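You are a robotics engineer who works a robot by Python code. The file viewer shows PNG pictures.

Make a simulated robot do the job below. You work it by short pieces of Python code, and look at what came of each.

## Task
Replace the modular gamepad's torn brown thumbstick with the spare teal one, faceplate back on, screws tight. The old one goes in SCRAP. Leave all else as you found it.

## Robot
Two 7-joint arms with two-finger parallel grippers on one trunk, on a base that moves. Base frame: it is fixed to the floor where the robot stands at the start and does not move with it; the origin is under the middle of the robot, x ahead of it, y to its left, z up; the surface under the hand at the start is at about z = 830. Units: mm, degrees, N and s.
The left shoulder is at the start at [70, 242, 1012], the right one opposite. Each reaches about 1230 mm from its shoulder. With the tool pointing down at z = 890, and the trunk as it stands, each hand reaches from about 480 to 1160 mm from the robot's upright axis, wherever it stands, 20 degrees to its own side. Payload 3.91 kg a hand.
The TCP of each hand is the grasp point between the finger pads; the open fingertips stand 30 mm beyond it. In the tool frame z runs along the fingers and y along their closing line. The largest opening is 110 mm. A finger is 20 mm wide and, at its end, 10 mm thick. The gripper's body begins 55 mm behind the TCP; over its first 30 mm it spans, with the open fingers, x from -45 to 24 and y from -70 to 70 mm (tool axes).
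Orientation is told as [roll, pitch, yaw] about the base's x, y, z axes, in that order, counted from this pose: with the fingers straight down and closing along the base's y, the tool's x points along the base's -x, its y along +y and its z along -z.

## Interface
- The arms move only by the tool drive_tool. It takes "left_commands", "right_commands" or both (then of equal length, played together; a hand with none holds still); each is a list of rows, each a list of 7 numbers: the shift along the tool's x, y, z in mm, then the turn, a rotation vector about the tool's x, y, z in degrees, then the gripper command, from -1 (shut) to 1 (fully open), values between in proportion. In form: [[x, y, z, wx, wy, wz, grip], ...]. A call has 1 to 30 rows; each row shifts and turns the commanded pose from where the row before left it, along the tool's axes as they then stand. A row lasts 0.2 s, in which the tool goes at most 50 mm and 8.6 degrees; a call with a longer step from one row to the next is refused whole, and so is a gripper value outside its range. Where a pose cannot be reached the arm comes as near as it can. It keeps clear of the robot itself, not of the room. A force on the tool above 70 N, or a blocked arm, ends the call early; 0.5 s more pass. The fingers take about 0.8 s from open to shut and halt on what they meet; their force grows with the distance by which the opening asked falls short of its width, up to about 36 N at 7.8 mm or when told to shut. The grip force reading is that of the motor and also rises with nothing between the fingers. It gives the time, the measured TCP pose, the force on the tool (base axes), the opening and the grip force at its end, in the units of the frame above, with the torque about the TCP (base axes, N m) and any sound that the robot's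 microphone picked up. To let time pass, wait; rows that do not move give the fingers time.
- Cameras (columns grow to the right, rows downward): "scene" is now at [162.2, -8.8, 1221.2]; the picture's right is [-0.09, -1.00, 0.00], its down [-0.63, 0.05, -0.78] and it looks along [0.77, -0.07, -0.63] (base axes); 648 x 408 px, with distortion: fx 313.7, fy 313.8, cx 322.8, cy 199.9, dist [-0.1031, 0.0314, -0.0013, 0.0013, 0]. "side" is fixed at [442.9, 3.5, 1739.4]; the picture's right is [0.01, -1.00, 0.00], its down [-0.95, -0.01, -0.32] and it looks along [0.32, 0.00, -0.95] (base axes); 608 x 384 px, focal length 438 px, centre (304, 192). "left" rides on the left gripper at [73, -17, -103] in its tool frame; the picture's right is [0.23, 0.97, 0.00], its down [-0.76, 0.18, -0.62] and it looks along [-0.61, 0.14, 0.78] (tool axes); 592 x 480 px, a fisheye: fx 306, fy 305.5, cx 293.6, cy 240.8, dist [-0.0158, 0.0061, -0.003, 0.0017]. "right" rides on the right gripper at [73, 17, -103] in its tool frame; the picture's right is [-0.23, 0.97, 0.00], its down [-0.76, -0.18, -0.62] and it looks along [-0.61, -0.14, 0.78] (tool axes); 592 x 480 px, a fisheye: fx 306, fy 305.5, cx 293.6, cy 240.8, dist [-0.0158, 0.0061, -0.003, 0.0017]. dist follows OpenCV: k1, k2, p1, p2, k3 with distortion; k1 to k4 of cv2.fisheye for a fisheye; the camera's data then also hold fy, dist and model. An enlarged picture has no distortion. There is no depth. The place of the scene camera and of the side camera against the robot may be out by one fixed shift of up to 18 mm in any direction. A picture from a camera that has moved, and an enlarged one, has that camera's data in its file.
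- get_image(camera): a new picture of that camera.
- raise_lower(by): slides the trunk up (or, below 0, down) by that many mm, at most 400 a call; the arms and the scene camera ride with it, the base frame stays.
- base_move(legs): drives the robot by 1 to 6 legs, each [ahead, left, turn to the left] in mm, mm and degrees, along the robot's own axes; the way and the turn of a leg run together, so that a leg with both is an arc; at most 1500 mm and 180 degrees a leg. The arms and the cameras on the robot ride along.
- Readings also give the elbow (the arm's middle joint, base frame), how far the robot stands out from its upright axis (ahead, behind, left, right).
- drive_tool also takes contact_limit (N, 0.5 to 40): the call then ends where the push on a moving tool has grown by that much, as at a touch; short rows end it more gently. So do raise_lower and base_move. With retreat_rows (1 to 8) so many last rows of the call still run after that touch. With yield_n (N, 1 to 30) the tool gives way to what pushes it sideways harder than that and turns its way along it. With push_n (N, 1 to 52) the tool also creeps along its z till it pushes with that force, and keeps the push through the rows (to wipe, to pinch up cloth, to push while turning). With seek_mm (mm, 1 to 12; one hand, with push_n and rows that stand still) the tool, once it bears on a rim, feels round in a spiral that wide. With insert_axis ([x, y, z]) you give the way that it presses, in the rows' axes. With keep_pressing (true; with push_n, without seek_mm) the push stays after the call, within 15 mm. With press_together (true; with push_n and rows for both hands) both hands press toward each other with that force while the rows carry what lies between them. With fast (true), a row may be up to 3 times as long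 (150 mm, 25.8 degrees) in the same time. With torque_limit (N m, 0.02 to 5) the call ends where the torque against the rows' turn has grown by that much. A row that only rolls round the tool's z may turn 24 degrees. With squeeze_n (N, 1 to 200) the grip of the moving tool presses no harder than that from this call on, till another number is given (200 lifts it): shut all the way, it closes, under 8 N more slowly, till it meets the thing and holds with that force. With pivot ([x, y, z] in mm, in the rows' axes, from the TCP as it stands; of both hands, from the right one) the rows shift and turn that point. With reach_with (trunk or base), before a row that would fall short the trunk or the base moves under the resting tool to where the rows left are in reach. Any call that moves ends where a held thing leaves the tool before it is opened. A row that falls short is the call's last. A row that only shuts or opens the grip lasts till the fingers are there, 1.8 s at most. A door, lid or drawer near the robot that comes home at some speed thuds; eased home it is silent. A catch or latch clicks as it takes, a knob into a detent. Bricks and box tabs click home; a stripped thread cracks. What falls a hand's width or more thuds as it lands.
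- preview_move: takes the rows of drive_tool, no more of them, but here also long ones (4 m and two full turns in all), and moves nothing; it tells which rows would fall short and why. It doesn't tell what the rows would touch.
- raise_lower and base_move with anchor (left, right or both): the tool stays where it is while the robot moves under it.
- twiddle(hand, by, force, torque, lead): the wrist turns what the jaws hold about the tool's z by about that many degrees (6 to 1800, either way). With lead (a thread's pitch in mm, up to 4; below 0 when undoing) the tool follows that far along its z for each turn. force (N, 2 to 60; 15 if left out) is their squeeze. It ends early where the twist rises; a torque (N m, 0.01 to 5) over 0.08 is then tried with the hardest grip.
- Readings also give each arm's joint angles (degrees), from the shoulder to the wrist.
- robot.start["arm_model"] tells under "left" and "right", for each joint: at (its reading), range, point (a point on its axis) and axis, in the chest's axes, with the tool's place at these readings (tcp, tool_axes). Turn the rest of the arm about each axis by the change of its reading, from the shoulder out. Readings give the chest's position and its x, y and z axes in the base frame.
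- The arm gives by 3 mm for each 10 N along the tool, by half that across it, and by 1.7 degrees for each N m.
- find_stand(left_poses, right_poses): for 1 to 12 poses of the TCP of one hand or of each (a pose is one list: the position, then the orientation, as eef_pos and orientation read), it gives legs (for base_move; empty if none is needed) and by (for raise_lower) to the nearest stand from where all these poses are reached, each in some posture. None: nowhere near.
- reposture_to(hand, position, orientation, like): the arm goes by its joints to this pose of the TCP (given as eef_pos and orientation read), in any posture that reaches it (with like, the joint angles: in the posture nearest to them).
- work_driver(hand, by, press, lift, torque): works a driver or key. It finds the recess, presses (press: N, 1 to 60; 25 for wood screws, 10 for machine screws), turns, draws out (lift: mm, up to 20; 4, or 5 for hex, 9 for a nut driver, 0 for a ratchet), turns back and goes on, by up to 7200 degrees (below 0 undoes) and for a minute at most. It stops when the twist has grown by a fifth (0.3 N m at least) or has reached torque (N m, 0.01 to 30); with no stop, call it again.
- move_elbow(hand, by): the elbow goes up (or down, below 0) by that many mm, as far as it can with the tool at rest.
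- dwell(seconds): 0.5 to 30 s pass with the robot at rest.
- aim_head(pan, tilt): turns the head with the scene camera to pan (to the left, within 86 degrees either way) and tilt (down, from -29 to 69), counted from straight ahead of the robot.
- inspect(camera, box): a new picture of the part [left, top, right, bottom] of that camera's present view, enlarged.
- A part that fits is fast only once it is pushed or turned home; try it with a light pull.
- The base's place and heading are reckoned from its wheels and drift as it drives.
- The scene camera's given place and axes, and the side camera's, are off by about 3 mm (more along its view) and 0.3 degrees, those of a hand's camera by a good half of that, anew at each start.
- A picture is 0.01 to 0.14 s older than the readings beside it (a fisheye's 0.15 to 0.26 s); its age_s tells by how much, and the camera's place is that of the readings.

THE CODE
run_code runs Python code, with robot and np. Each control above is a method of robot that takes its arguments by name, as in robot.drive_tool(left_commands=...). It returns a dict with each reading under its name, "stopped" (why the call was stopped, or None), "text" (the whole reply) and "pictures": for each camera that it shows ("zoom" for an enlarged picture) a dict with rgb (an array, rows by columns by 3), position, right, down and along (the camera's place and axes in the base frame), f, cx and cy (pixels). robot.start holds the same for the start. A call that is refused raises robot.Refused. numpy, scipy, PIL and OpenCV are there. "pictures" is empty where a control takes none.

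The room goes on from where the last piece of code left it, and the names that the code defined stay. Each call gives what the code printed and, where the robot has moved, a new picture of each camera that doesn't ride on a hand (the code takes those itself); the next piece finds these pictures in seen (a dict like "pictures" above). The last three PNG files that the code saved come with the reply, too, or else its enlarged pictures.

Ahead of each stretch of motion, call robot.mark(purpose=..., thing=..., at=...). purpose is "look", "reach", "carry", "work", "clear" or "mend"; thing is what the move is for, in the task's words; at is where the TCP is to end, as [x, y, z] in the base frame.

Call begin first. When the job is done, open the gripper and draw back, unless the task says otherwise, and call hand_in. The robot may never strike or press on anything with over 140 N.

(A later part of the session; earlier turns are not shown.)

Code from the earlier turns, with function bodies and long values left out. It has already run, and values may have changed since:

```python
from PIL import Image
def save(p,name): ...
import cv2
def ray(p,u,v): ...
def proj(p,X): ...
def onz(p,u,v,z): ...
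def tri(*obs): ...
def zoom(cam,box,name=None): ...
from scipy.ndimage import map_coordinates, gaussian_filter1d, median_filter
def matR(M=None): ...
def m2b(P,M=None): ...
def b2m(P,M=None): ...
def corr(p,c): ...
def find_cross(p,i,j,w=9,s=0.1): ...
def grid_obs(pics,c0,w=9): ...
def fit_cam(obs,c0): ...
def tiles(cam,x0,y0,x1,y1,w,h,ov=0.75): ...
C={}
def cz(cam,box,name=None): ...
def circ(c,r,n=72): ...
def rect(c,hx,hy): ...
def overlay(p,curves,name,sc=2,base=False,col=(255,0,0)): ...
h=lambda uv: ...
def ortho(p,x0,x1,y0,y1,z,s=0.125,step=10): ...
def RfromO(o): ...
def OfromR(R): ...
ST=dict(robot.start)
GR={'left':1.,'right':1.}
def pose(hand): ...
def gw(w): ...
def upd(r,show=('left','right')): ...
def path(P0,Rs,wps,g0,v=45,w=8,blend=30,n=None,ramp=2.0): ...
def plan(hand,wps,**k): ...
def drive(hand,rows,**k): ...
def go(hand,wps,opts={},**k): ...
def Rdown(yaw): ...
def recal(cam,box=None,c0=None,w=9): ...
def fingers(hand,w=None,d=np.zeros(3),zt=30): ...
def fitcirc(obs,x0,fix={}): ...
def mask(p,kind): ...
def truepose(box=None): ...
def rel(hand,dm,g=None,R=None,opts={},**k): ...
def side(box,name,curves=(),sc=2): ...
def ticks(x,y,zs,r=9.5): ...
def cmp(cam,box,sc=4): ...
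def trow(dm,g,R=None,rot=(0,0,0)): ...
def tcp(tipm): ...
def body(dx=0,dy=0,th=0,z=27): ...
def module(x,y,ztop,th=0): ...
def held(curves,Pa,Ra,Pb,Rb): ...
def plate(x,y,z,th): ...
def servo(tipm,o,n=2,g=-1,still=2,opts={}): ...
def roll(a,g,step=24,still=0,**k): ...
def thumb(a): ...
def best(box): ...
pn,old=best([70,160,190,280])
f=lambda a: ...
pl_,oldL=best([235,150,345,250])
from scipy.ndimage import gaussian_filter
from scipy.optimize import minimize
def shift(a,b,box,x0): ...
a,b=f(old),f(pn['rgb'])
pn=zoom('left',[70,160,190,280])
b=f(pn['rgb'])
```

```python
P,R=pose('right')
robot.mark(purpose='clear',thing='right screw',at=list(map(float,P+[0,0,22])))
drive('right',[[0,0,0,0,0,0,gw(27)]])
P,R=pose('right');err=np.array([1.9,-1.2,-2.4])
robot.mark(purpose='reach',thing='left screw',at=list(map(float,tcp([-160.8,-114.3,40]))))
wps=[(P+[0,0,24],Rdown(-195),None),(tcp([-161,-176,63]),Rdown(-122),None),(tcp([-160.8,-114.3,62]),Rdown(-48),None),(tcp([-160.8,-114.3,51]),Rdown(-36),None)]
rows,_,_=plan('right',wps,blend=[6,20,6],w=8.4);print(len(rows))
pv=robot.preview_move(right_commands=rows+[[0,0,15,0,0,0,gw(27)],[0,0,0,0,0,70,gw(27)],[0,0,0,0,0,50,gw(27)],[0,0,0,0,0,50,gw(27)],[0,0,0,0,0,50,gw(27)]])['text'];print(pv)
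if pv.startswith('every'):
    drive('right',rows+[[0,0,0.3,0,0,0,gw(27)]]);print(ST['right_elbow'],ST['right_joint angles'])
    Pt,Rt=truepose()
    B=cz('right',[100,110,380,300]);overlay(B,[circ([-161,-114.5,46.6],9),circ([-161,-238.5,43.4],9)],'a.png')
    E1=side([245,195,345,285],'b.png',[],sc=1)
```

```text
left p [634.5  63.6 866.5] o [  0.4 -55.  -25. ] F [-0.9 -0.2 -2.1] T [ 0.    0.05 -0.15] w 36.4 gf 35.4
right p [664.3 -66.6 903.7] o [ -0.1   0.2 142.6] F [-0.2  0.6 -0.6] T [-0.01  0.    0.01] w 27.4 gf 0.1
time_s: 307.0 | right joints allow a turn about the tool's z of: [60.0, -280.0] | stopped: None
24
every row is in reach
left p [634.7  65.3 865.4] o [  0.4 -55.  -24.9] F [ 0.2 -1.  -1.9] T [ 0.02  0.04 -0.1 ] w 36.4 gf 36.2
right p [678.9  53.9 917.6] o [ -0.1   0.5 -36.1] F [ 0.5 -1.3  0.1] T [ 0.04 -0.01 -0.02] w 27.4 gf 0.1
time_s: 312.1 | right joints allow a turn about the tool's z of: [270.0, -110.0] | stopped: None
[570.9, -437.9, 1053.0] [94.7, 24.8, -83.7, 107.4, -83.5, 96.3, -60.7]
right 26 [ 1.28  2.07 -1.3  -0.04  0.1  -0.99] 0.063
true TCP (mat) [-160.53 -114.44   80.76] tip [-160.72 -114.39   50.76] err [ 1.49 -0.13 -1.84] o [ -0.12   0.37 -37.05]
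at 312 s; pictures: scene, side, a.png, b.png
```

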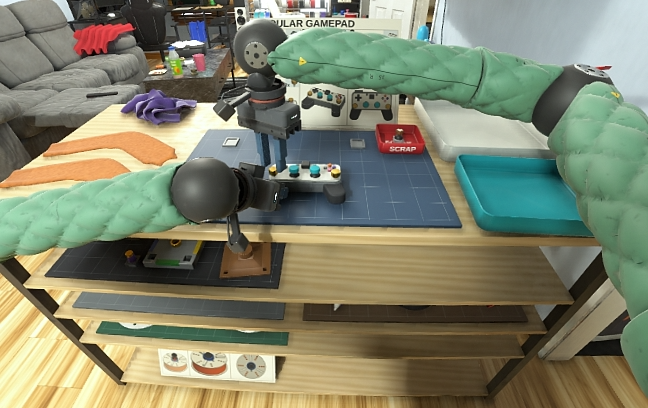

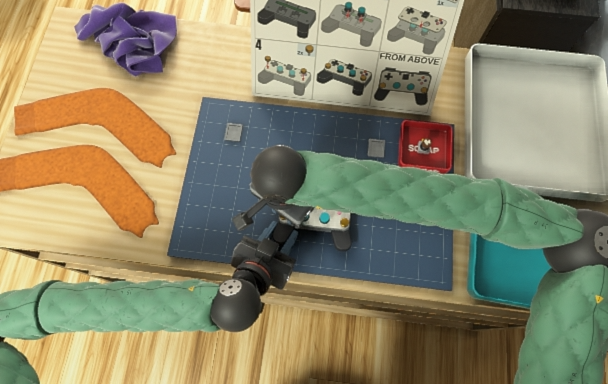

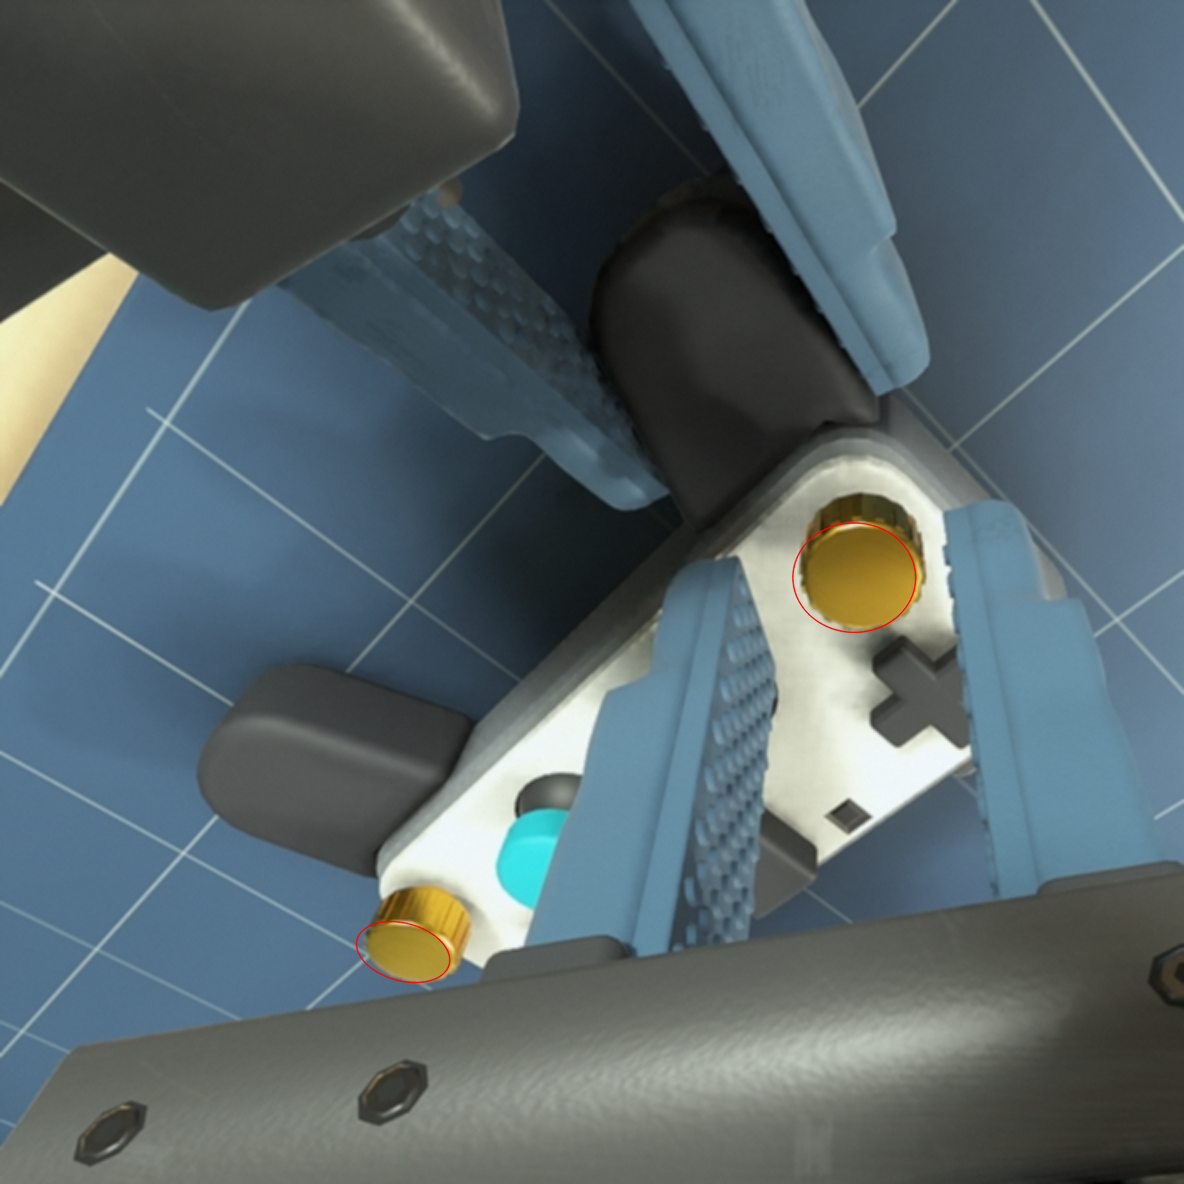

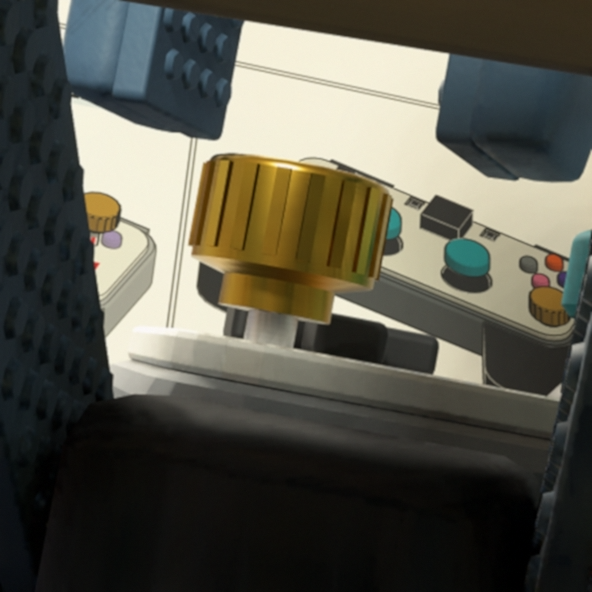

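```python
s=b2m(onz(B,*h((862,577)),835+46.6))-b2m(onz(B,*h((854,577)),835+46.6))+[-161,-114.5,40];print(s)
servo(s,[0,0,-37],n=3,g=gw(27),still=0)
robot.mark(purpose='work',thing='left screw (tighten)',at=list(map(float,tcp([s[0],s[1],36.8]))))
drive('right',[[0,0,0,0,0,0,-1],[0,0,0.6,0,0,0,-1]],squeeze_n=18)
r=roll(218,-1,step=20,torque_limit=0.14)
E1=side([245,195,345,285],'b.png',[],sc=1)
```

```text
[-160.19 -113.65   40.  ]
left p [634.7  65.3 865.4] o [  0.4 -55.1 -25. ] F [-2.2 -0.5 -2.7] T [ 0.09  0.09 -0.13] w 36.4 gf 35.5
right p [680.3  53.3 907.1] o [  0.    0.  -36.1] F [ 0.1  0.4 -0.8] T [0.02 0.   0.03] w 27.4 gf 0.0
time_s: 313.0 | right joints allow a turn about the tool's z of: [230.0, -110.0] | stopped: None
left p [634.4  65.2 865.3] o [  0.4 -55.1 -25. ] F [-1.7 -1.6 -2.9] T [ 0.03  0.   -0.15] w 36.4 gf 35.4
right p [678.8  54.8 907.8] o [  0.   -0.1 -35.7] F [0.9 1.4 0.8] T [ 0.02 -0.01 -0.02] w 16.7 gf 17.8
time_s: 314.2 | right joints allow a turn about the tool's z of: [230.0, -110.0] | stopped: None
left p [635.2  64.8 865.2] o [  0.4 -55.1 -25. ] F [ 1.6 -3.6 -1.4] T [ 0.11 -0.07 -0.07] w 36.4 gf 35.8
right p [679.4  55.3 906.6] o [ -0.1   0.  105.9] F [0.3 3.5 1.2] T [0.15 0.   0.  ] w 16.7 gf 17.4
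time_s: 316.9 | right joints allow a turn about the tool's z of: [20.0, -320.0] | stopped: None
elbow [566.4, -435.5, 1105.8] j7 156.7
at 317 s; pictures: scene, side, b.png
```

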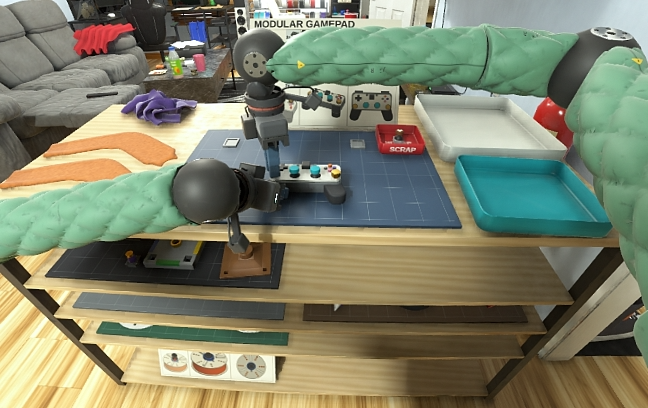

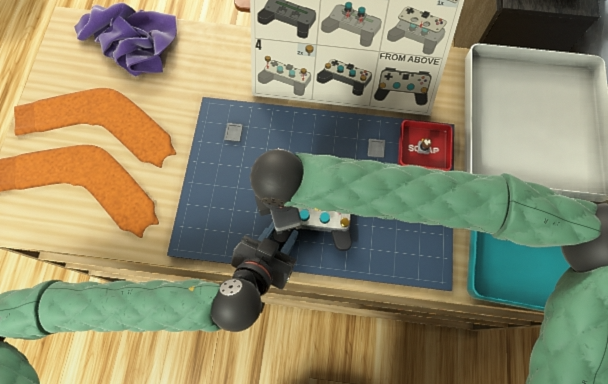

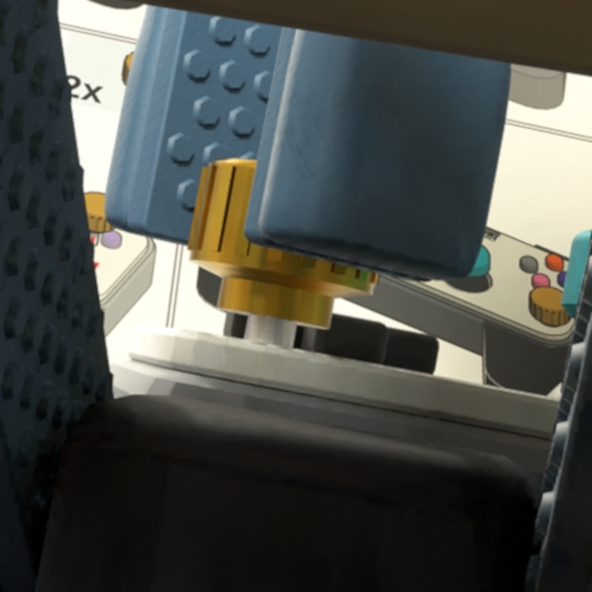

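```python
tot=218
for k in range(3):
    drive('right',[[0,0,0,0,0,0,gw(26)]])
    r=roll(-317,gw(26),step=23)
    if r['stopped'] or ST['right_elbow'][2]<990 or 'leant' in r['text']: break
    drive('right',[trow([0,0.5 if k==0 else 0,-0.7],gw(26)),[0,0,0,0,0,0,-1]])
    r=roll(317,-1,step=21.2,torque_limit=0.14)
    if r['stopped'] or 'leant' in r['text']: break
    tot+=317
print(tot)
E1=side([245,195,345,285],'b.png',[],sc=1)
```

```text
left p [635.   65.2 865.3] o [  0.4 -55.1 -24.9] F [ 0.6 -2.2 -1.2] T [ 0.07  0.01 -0.09] w 36.4 gf 35.5
right p [679.3  55.2 906.4] o [ -0.1   0.2 105.6] F [-0.3 -0.7 -0.2] T [-0.02  0.   -0.03] w 25.6 gf 0.1
time_s: 318.0 | right joints allow a turn about the tool's z of: [50.0, -320.0] | stopped: None
left p [634.8  65.4 865.3] o [  0.3 -55.  -24.8] F [-0.5  0.  -1.4] T [ 0.11  0.03 -0.03] w 36.4 gf 35.9
right p [680.1  55.1 906.5] o [ 0.1  0.2 63.2] F [0.4 0.3 0. ] T [ 0.01 -0.01  0.02] w 25.6 gf 0.0
time_s: 321.3 | right joints allow a turn about the tool's z of: [330.0, -10.0] | stopped: None
elbow [578.4, -430.0, 1031.6] j7 -159.6
left p [635.   65.3 865.4] o [  0.3 -55.1 -24.8] F [ 0.4 -0.7 -0.5] T [ 0.07  0.   -0.08] w 36.4 gf 35.8
right p [678.7  55.8 905.1] o [-0.3  0.  63.4] F [-0.3  0.  -0.8] T [-0.02  0.02  0.01] w 16.6 gf 17.0
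time_s: 322.4 | right joints allow a turn about the tool's z of: [330.0, -10.0] | stopped: None
left p [633.7  66.  866.7] o [  0.6 -55.  -24.8] F [0.7 2.1 3. ] T [ 0.07 -0.05  0.06] w 36.4 gf 35.9
right p [679.1  56.3 905.2] o [  0.1   0.2 106.3] F [-0.6 -2.7 -1.8] T [-0.01 -0.04 -0.03] w 16.5 gf 17.8
time_s: 326.4 | right joints allow a turn about the tool's z of: [50.0, -320.0] | stopped: None
elbow [568.0, -431.8, 1101.9] j7 156.3
left p [634.6  65.5 865.3] o [  0.3 -55.1 -24.7] F [-1.3  0.8  0.4] T [ 0.04 -0.03 -0.02] w 36.4 gf 35.9
right p [679.4  55.  905.1] o [  0.2   0.3 106.3] F [0.5 0.3 0.7] T [ 0.01 -0.02  0.03] w 25.5 gf 0.0
time_s: 327.8 | right joints allow a turn about the tool's z of: [50.0, -320.0] | stopped: None
left p [634.7  65.4 865.3] o [  0.3 -55.1 -24.7] F [-0.6  1.7 -0.9] T [ 0.15 -0.03  0.23] w 36.4 gf 35.9
right p [680.3  54.5 905.3] o [ 0.   0.1 63. ] F [ 0.3 -1.2  0.6] T [ 0.01  0.   -0.03] w 25.5 gf 0.1
time_s: 331.1 | right joints allow a turn about the tool's z of: [330.0, -10.0] | stopped: None
elbow [575.8, -433.4, 1032.4] j7 -159.5
left p [634.9  65.3 865.3] o [  0.3 -55.1 -24.7] F [ 1.2 -1.  -0.2] T [ 0.02 -0.06 -0.13] w 36.4 gf 35.7
right p [678.3  54.7 904.1] o [-0.5  0.2 63.3] F [-0.5 -0.5  1.4] T [ 0.   -0.04  0.02] w 16.9 gf 15.9
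time_s: 332.2 | right joints allow a turn about the tool's z of: [330.0, -10.0] | stopped: None
left p [634.9  65.1 865.3] o [  0.3 -55.1 -24.8] F [-0.4 -0.2  0.4] T [ 0.06 -0.04 -0.05] w 36.4 gf 35.5
right p [679.1  54.3 905.2] o [  0.   -0.1 106.2] F [-0.9 -1.2  0.4] T [ 0.06 -0.02 -0.01] w 16.5 gf 16.1
time_s: 336.0 | right joints allow a turn about the tool's z of: [50.0, -320.0] | stopped: None
elbow [569.9, -440.2, 1099.6] j7 156.4
left p [634.8  65.2 865.3] o [  0.3 -55.1 -24.7] F [-0.3 -0.5 -0.4] T [ 0.09 -0.06 -0.04] w 36.4 gf 35.8
right p [678.7  56.1 904.4] o [  0.    0.  106.3] F [ 0.2 -0.2  0.1] T [ 0.   -0.02 -0.01] w 25.6 gf 0.1
time_s: 336.8 | right joints allow a turn about the tool's z of: [50.0, -320.0] | stopped: None
left p [634.8  65.3 865.3] o [  0.3 -55.1 -24.7] F [ 0.8 -0.3 -1.5] T [ 0.04 -0.03  0.05] w 36.4 gf 36.3
right p [680.3  56.6 905.6] o [-0.2  0.  63.5] F [ 0.7  0.3 -0.8] T [ 0.01 -0.02  0.05] w 25.6 gf 0.1
time_s: 340.0 | right joints allow a turn about the tool's z of: [330.0, -10.0] | stopped: None
elbow [576.5, -432.4, 1029.7] j7 -160.0
left p [634.9  65.2 865.4] o [  0.3 -55.1 -24.7] F [0.6 0.2 0.4] T [ 0.07 -0.04 -0.04] w 36.4 gf 35.4
right p [679.5  54.5 903.4] o [-0.1  0.3 63. ] F [-0.5  0.4 -0.1] T [ 0.02 -0.02  0.02] w 16.8 gf 15.6
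time_s: 341.0 | right joints allow a turn about the tool's z of: [330.0, -10.0] | stopped: None
left p [635.   65.1 865.6] o [  0.7 -55.2 -25. ] F [ 1.  -0.5  0.7] T [ 0.11 -0.01  0.02] w 36.4 gf 35.6
right p [679.3  54.4 903.1] o [  0.    0.3 106.1] F [-0.3  1.2 -0.6] T [ 0.03 -0.01 -0.02] w 16.9 gf 15.5
time_s: 344.9 | right joints allow a turn about the tool's z of: [50.0, -320.0] | stopped: None
elbow [568.8, -434.5, 1095.5] j7 156.6
1169
at 345 s; pictures: scene, side, b.png
```

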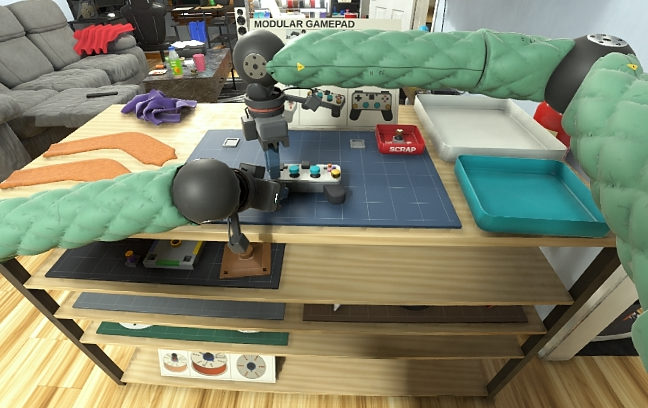

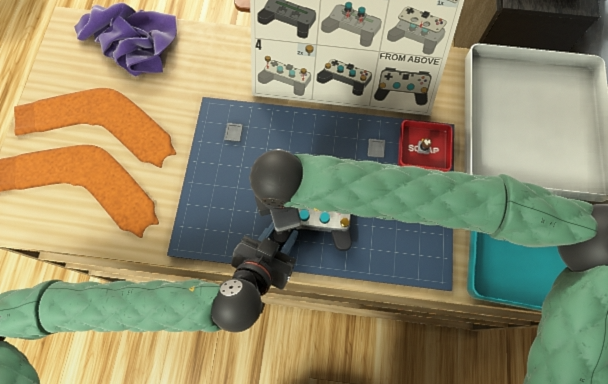

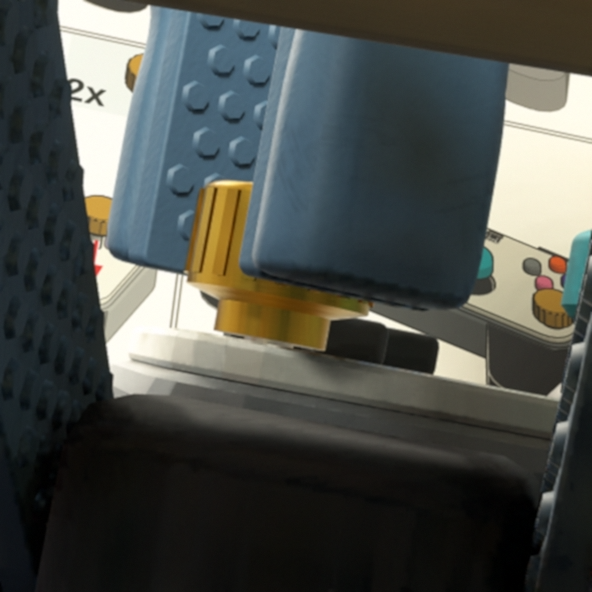

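```python
drive('right',[[0,0,0,0,0,0,gw(26)]])
r=roll(-321,gw(26),step=23)
assert not r['stopped'] and ST['right_elbow'][2]>990
drive('right',[[0,0,0,0,0,0,-1]],squeeze_n=200)
j0=ST['right_joint angles'][6]
rows=[[0,0,0,0,0,20,-1]]*12+[[0,0,0,0,0,12,-1]]*2+[[0,0,0,0,0,6,-1]]*6
r=drive('right',rows,torque_limit=0.3);print(tot+ST['right_joint angles'][6]-j0)
E1=side([245,195,345,285],'a.png',[],sc=2)
if not r['stopped']:
    r=roll(14,-1,step=5);print(tot+ST['right_joint angles'][6]-j0)
    E1=side([245,195,345,285],'b.png',[],sc=2)
```

```text
left p [634.8  65.2 865.3] o [  0.3 -55.1 -24.8] F [ 0.7  0.3 -0.3] T [ 0.02 -0.05  0.01] w 36.4 gf 35.2
right p [679.4  55.9 905. ] o [  0.1   0.4 106.1] F [-0.8  1.1  0.1] T [-0.01  0.03  0.01] w 25.9 gf 0.2
time_s: 346.3 | right joints allow a turn about the tool's z of: [50.0, -320.0] | stopped: None
left p [634.8  65.3 865.3] o [  0.3 -55.1 -24.8] F [0.7 0.  0.1] T [-0.06 -0.01  0.02] w 36.4 gf 35.4
right p [678.8  55.8 903.6] o [-0.1  0.1 67.2] F [-0.2 -0.1  0.5] T [ 0.   -0.01  0.01] w 25.9 gf 0.0
time_s: 349.6 | right joints allow a turn about the tool's z of: [340.0, 0.0] | stopped: None
elbow [575.6, -432.6, 1028.1] j7 -163.6
left p [634.9  65.3 865.3] o [  0.3 -55.1 -24.8] F [ 1.8 -0.9  0. ] T [ 0.1  -0.1  -0.07] w 36.4 gf 35.9
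right p [679.1  56.2 903.9] o [-0.1  0.2 67.2] F [-1.2  1.3  0.5] T [ 0.    0.04 -0.03] w 16.1 gf 35.4
time_s: 350.1 | right joints allow a turn about the tool's z of: [340.0, 0.0] | stopped: None
left p [635.   65.3 865.3] o [  0.3 -55.1 -24.9] F [ 1.8 -0.9 -0.3] T [-0.09  0.03 -0.22] w 36.4 gf 35.7
right p [678.9  54.6 904.2] o [  0.2   0.1 127.4] F [-0.7 -0.3  0.8] T [ 0.05 -0.04  0.19] w 15.6 gf 35.8
time_s: 354.5 | right joints allow a turn about the tool's z of: [40.0, -300.0] | stopped: None
1467.8999999999999
left p [634.9  65.3 865.3] o [  0.3 -55.1 -24.9] F [ 0.7  0.  -0.2] T [ 0.05  0.   -0.12] w 36.4 gf 35.4
right p [678.8  54.7 904.4] o [ -0.1   0.4 113.5] F [ 0.9 -0.7 -0.6] T [ 0.04 -0.04  0.15] w 16.4 gf 35.8
time_s: 355.4 | right joints allow a turn about the tool's z of: [20.0, -320.0] | stopped: None
elbow [570.6, -438.4, 1096.0] j7 149.3
1481.8999999999999
at 355 s; pictures: scene, side, a.png, b.png
```

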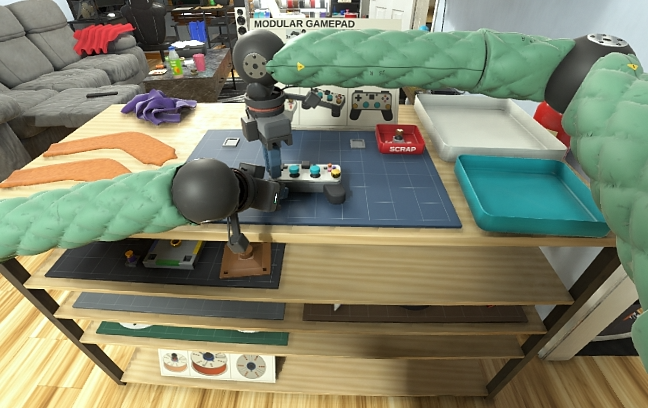

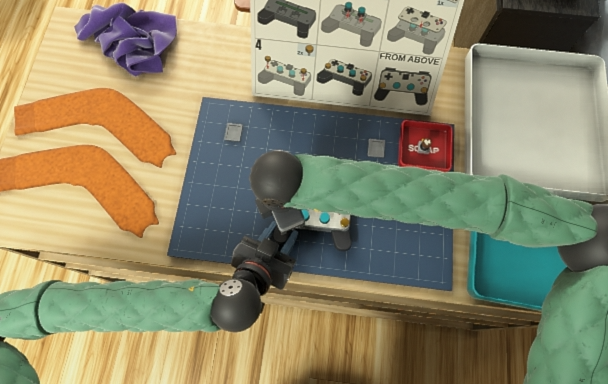

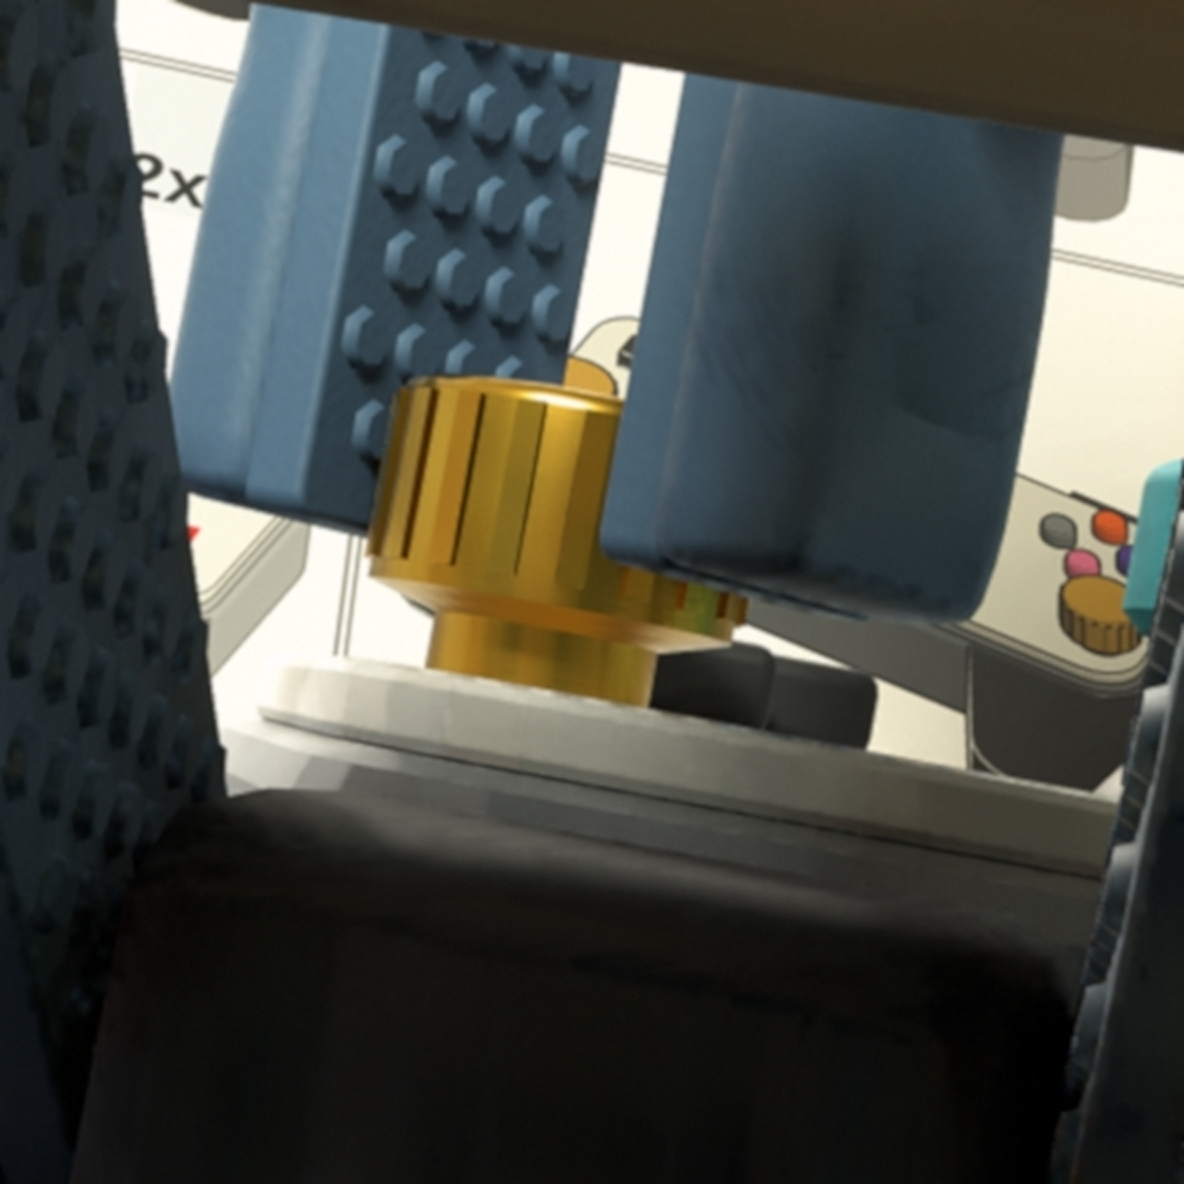

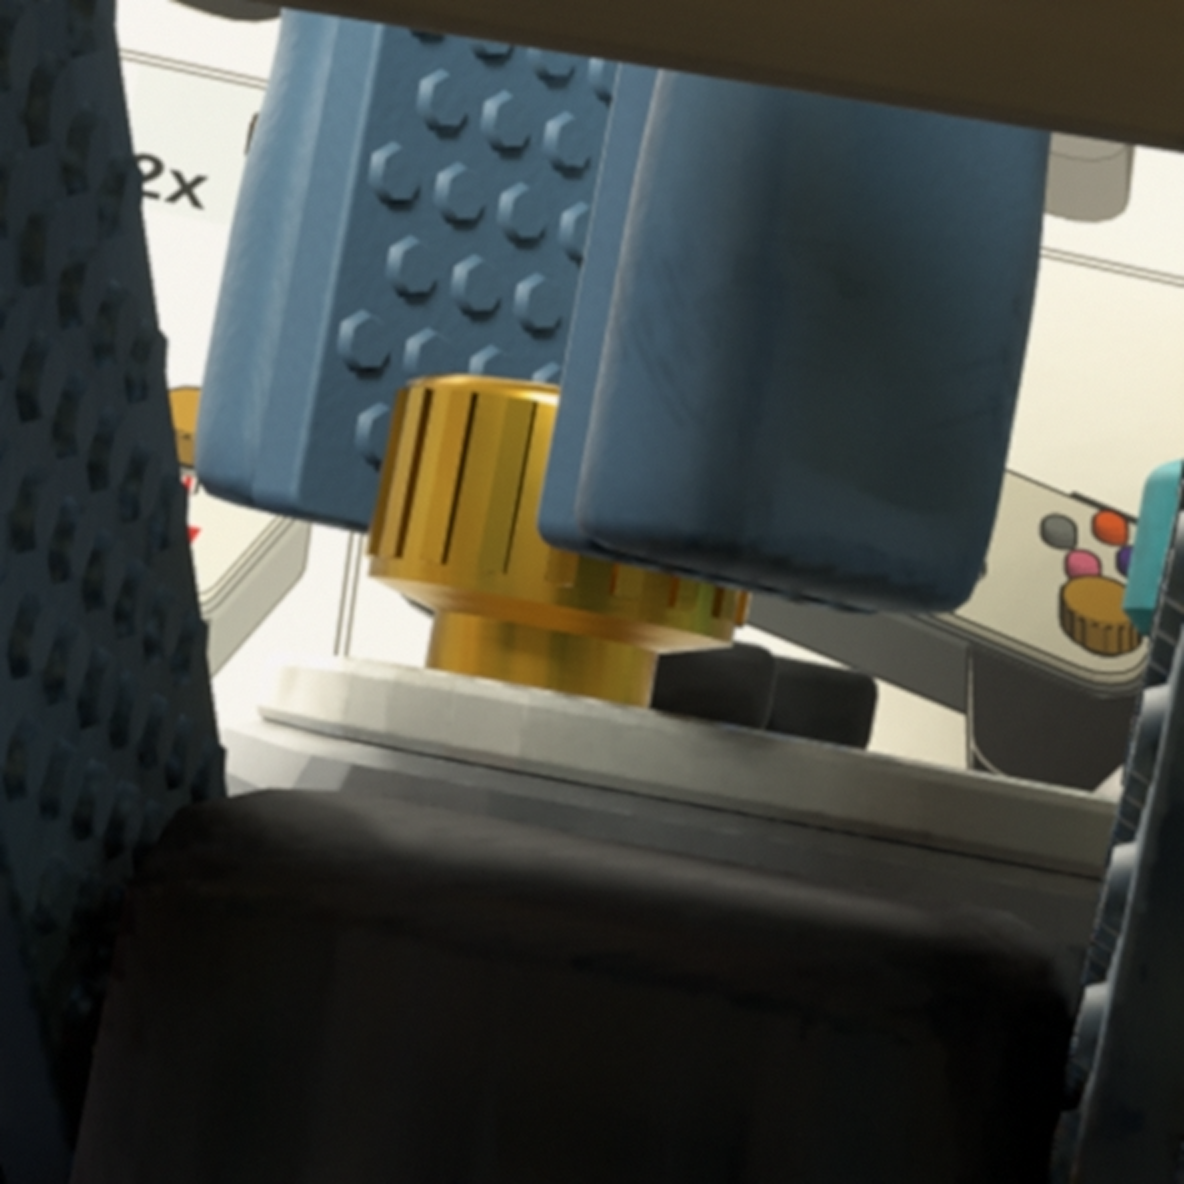

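```python
pl_=zoom('left',[235,150,345,250])
g=lambda x:cv2.resize(x[::-1,::-1][0:220,110:400],None,fx=2.2,fy=2.2,interpolation=cv2.INTER_CUBIC)
a2,b2=g(oldL),g(pl_['rgb']);Image.fromarray(np.hstack([a2,b2])).save('a.png')
print('screw left low',shift(a2,b2,(125,130,200,215),[0,0]))
print('screw right low',shift(a2,b2,(430,190,520,245),[0,0]))
print('screw top right',shift(a2,b2,(440,3,540,70),[0,0]))
print('plate/body',shift(a2,b2,(150,300,550,410),[0,0]))
```

```text
screw left low (array([-0.74, -5.34]), np.float64(0.54))
screw right low (array([-2.56, -8.01]), np.float64(0.75))
screw top right (array([ 4., 11.]), np.float64(0.01))
plate/body (array([ 3.68, -3.6 ]), np.float64(0.79))
at 355 s; pictures: a.png
```

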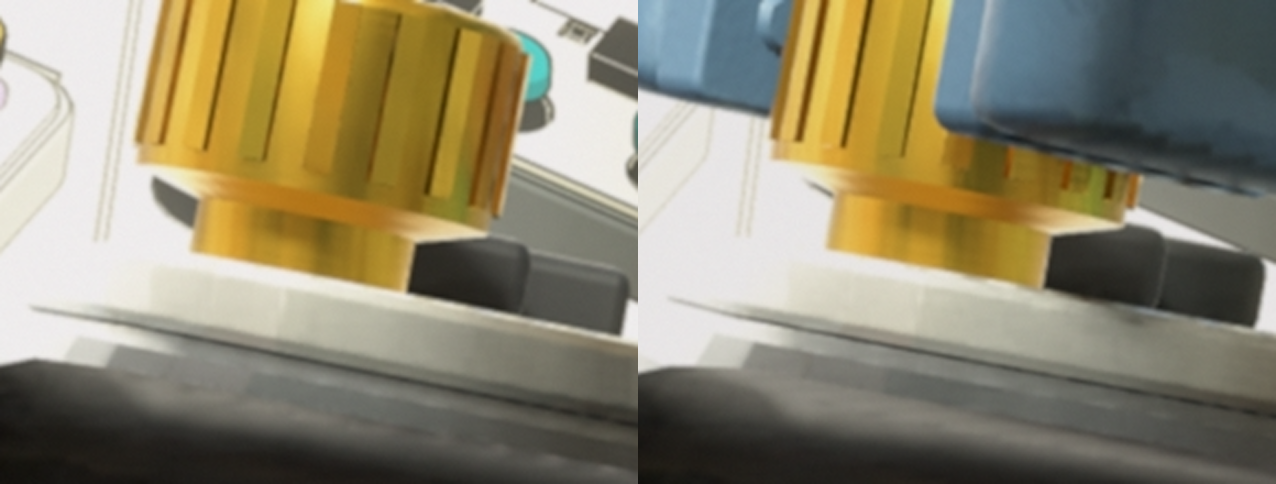

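```python
r=roll(13,-1,step=4.5)
E1=side([245,195,345,285],'b.png',[],sc=2)
```

```text
left p [635.   65.3 865.3] o [  0.3 -55.1 -25.1] F [ 1.6 -0.5  0.3] T [ 0.03  0.01 -0.12] w 36.4 gf 35.3
right p [679.   54.4 904.5] o [  0.1   0.1 100.7] F [-0.1  0.5 -0.5] T [ 0.07 -0.04  0.13] w 16.0 gf 35.8
time_s: 356.2 | right joints allow a turn about the tool's z of: [10.0, -330.0] | stopped: None
elbow [569.6, -437.2, 1102.5] j7 161.8
at 356 s; pictures: scene, side, b.png
```

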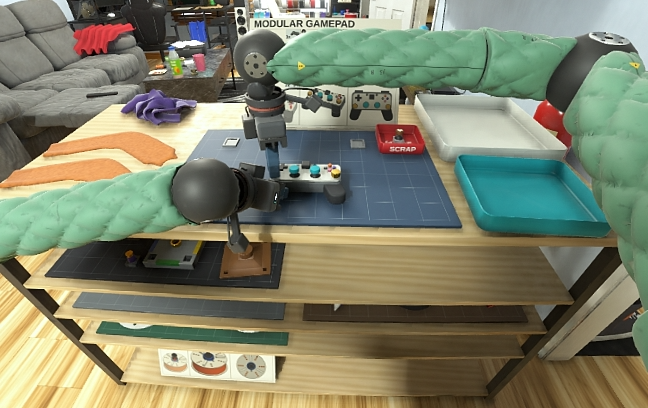

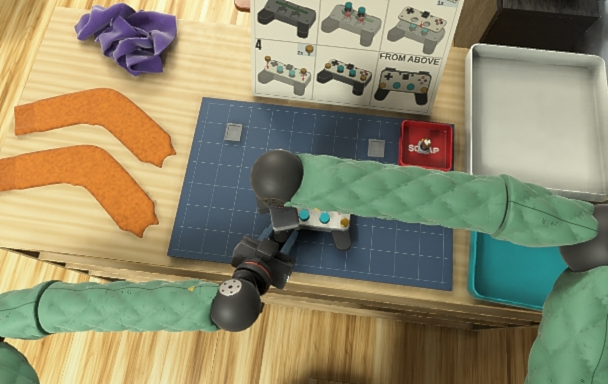

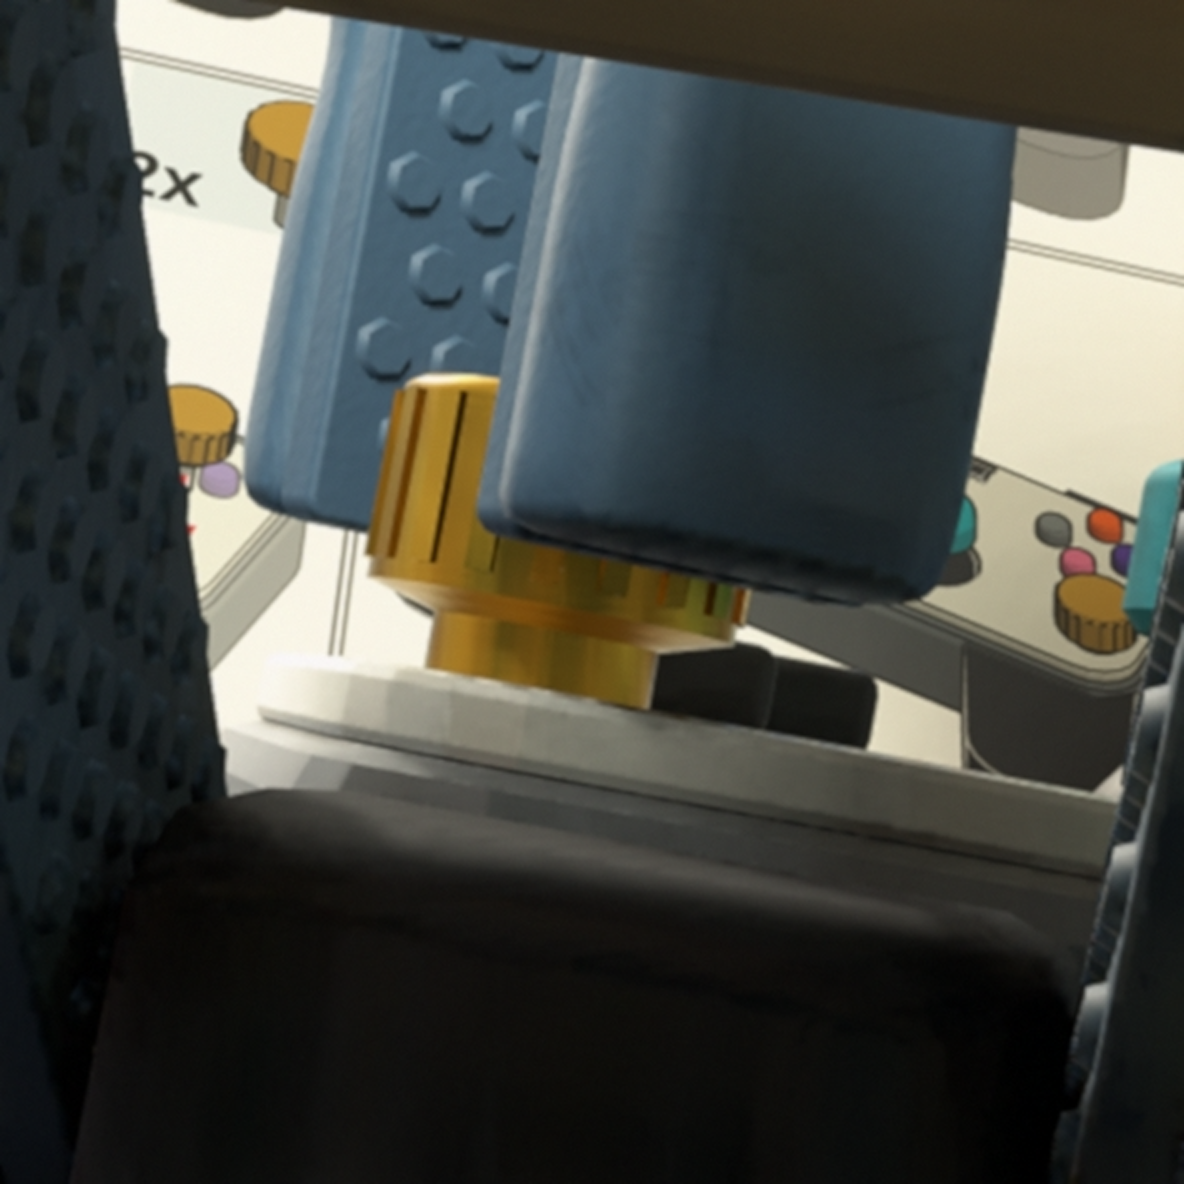

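```python
P,R=pose('right');PL,RLn=pose('left')
endR=P+[-10,-170,150];endL=PL-42*RLn[:,2]+[25,130,120]
robot.mark(purpose='clear',thing='gamepad (both hands let go)',at=list(map(float,endR)))
GR['right']=gw(28);GR['left']=gw(52)
rowsR,_,_=plan('right',[(P+[0,0,70],None,gw(32)),(endR,None,1)],n=10,blend=35)
rowsL,_,_=plan('left',[(PL-42*RLn[:,2],None,gw(54)),(endL,None,1)],n=10,blend=14)
pv=robot.preview_move(left_commands=rowsL,right_commands=rowsR)['text'];print(pv)
if pv.startswith('every'):
    upd(robot.drive_tool(left_commands=[[0,0,0,0,0,0,-1],[0,0,0,0,0,0,gw(52)]]+rowsL,right_commands=[[0,0,0,0,0,0,gw(28)]]*2+rowsR));GR['right']=GR['left']=1
    recal('scene')
    A=cz('scene',[255,150,355,213]);overlay(A,[],'a.png')
    D=cz('side',[265,185,365,255]);overlay(D,[],'b.png')
    D=cz('side',[190,90,608,330]);overlay(D,[],'c.png')
```

```text
every row is in reach
left p [ 627.1  207.8 1008.3] o [  0.4 -55.1 -25.1] F [-0.3  1.4 -0.2] T [-0.03  0.    0.01] w 108.1 gf 0.1
right p [ 667.5 -115.3 1054.9] o [  0.    0.  100.2] F [ 0.2 -0.2 -0.3] T [0.01 0.02 0.01] w 107.9 gf 0.1
time_s: 360.1 | left joints allow a turn about the tool's z of: [230.0, -150.0] | right joints allow a turn about the tool's z of: [20.0, -320.0] | stopped: None
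scene 51 [-11.05   9.81   1.99  -0.03  -0.43   0.02] 0.071
at 360 s; pictures: scene, side, a.png, b.png, c.png
```

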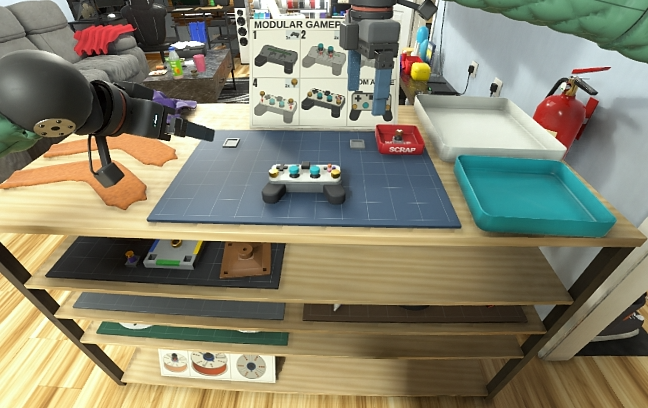

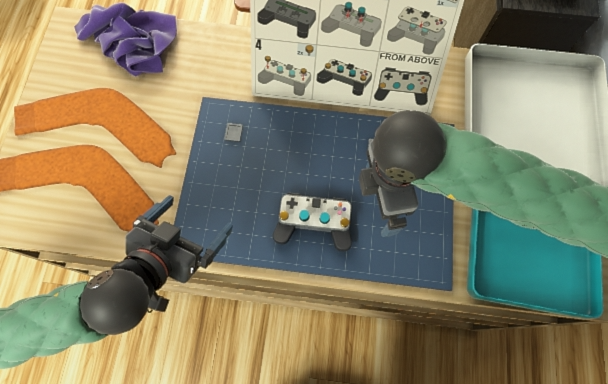

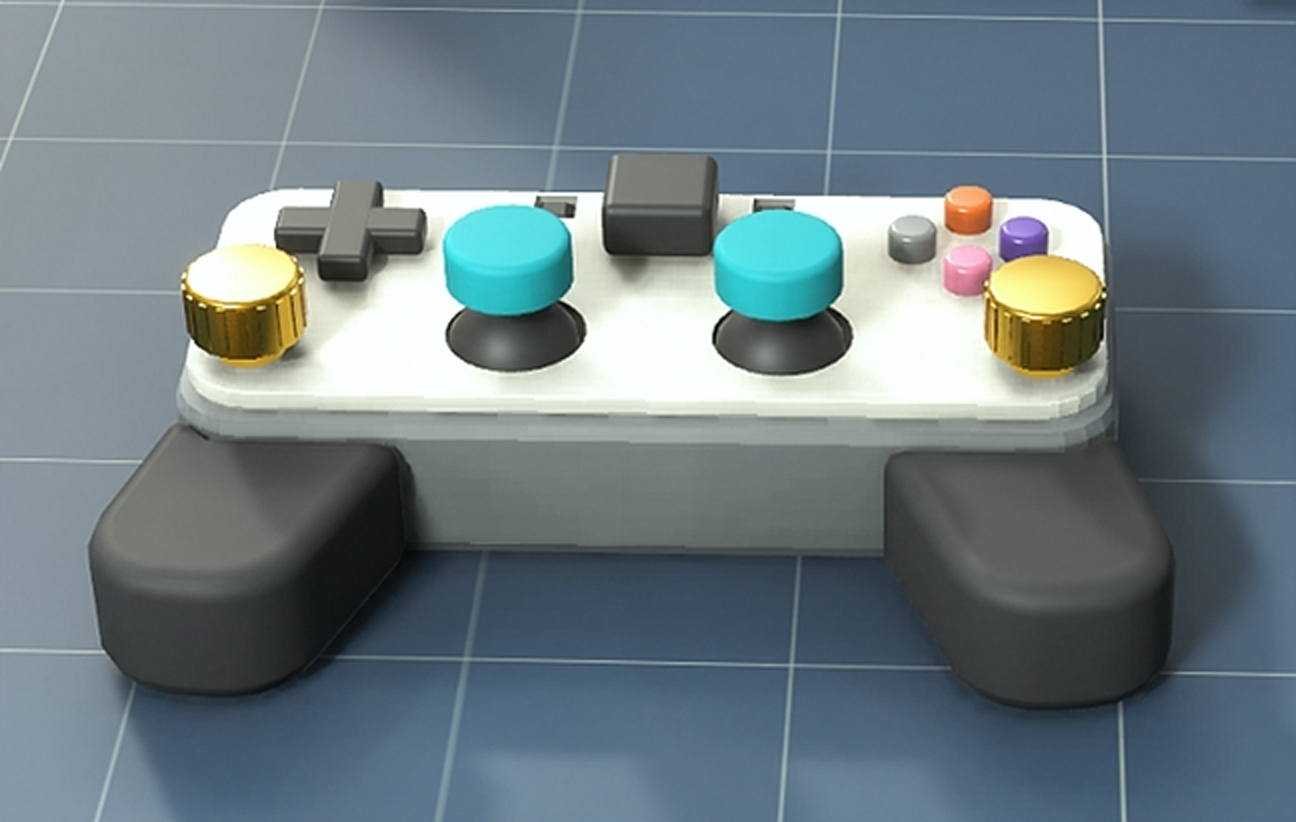

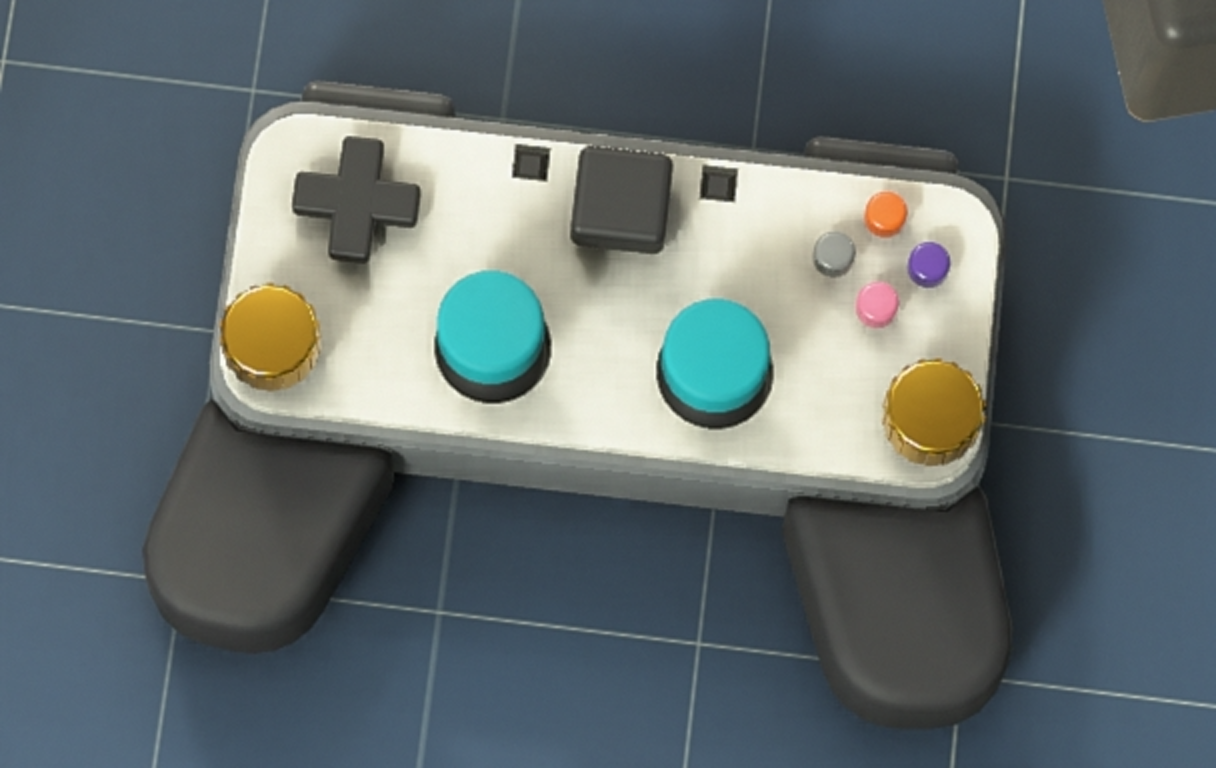

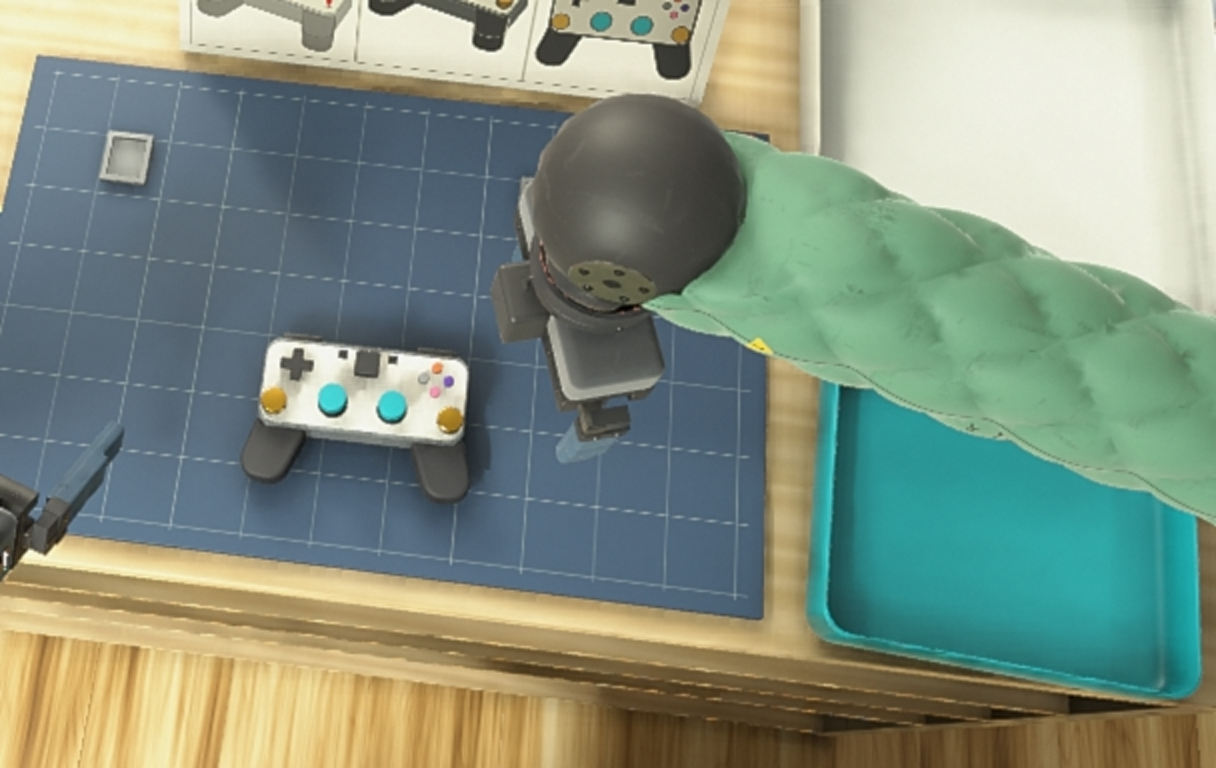

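```python
cz('scene',[335,115,435,165],'a.png')
sd=corr(robot.start['pictures']['side'],C['side'])
px=lambda u,v:(440+u/4,170+v/4)
for a_,b_ in [((165,495),(830-672,510)),((630,548),(1300-672,588))]:
    print(onz(sd,*px(*b_),865)-onz(sd,*px(*a_),865))
```

```text
[-7.17  4.29  0.  ]
[-18.64   4.86   0.  ]
at 360 s; pictures: a.png
```

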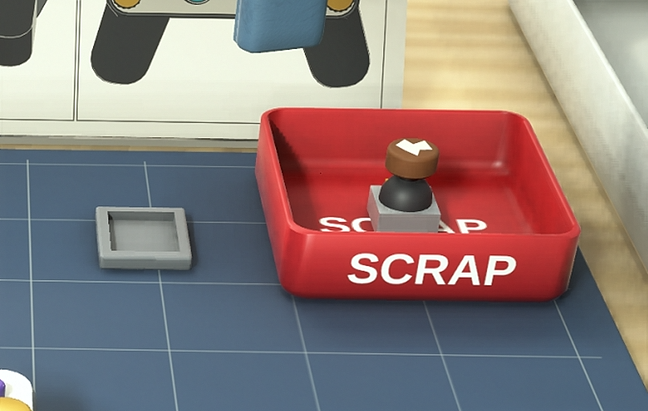

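Request:
hand_in()

```text
Handed in.
```

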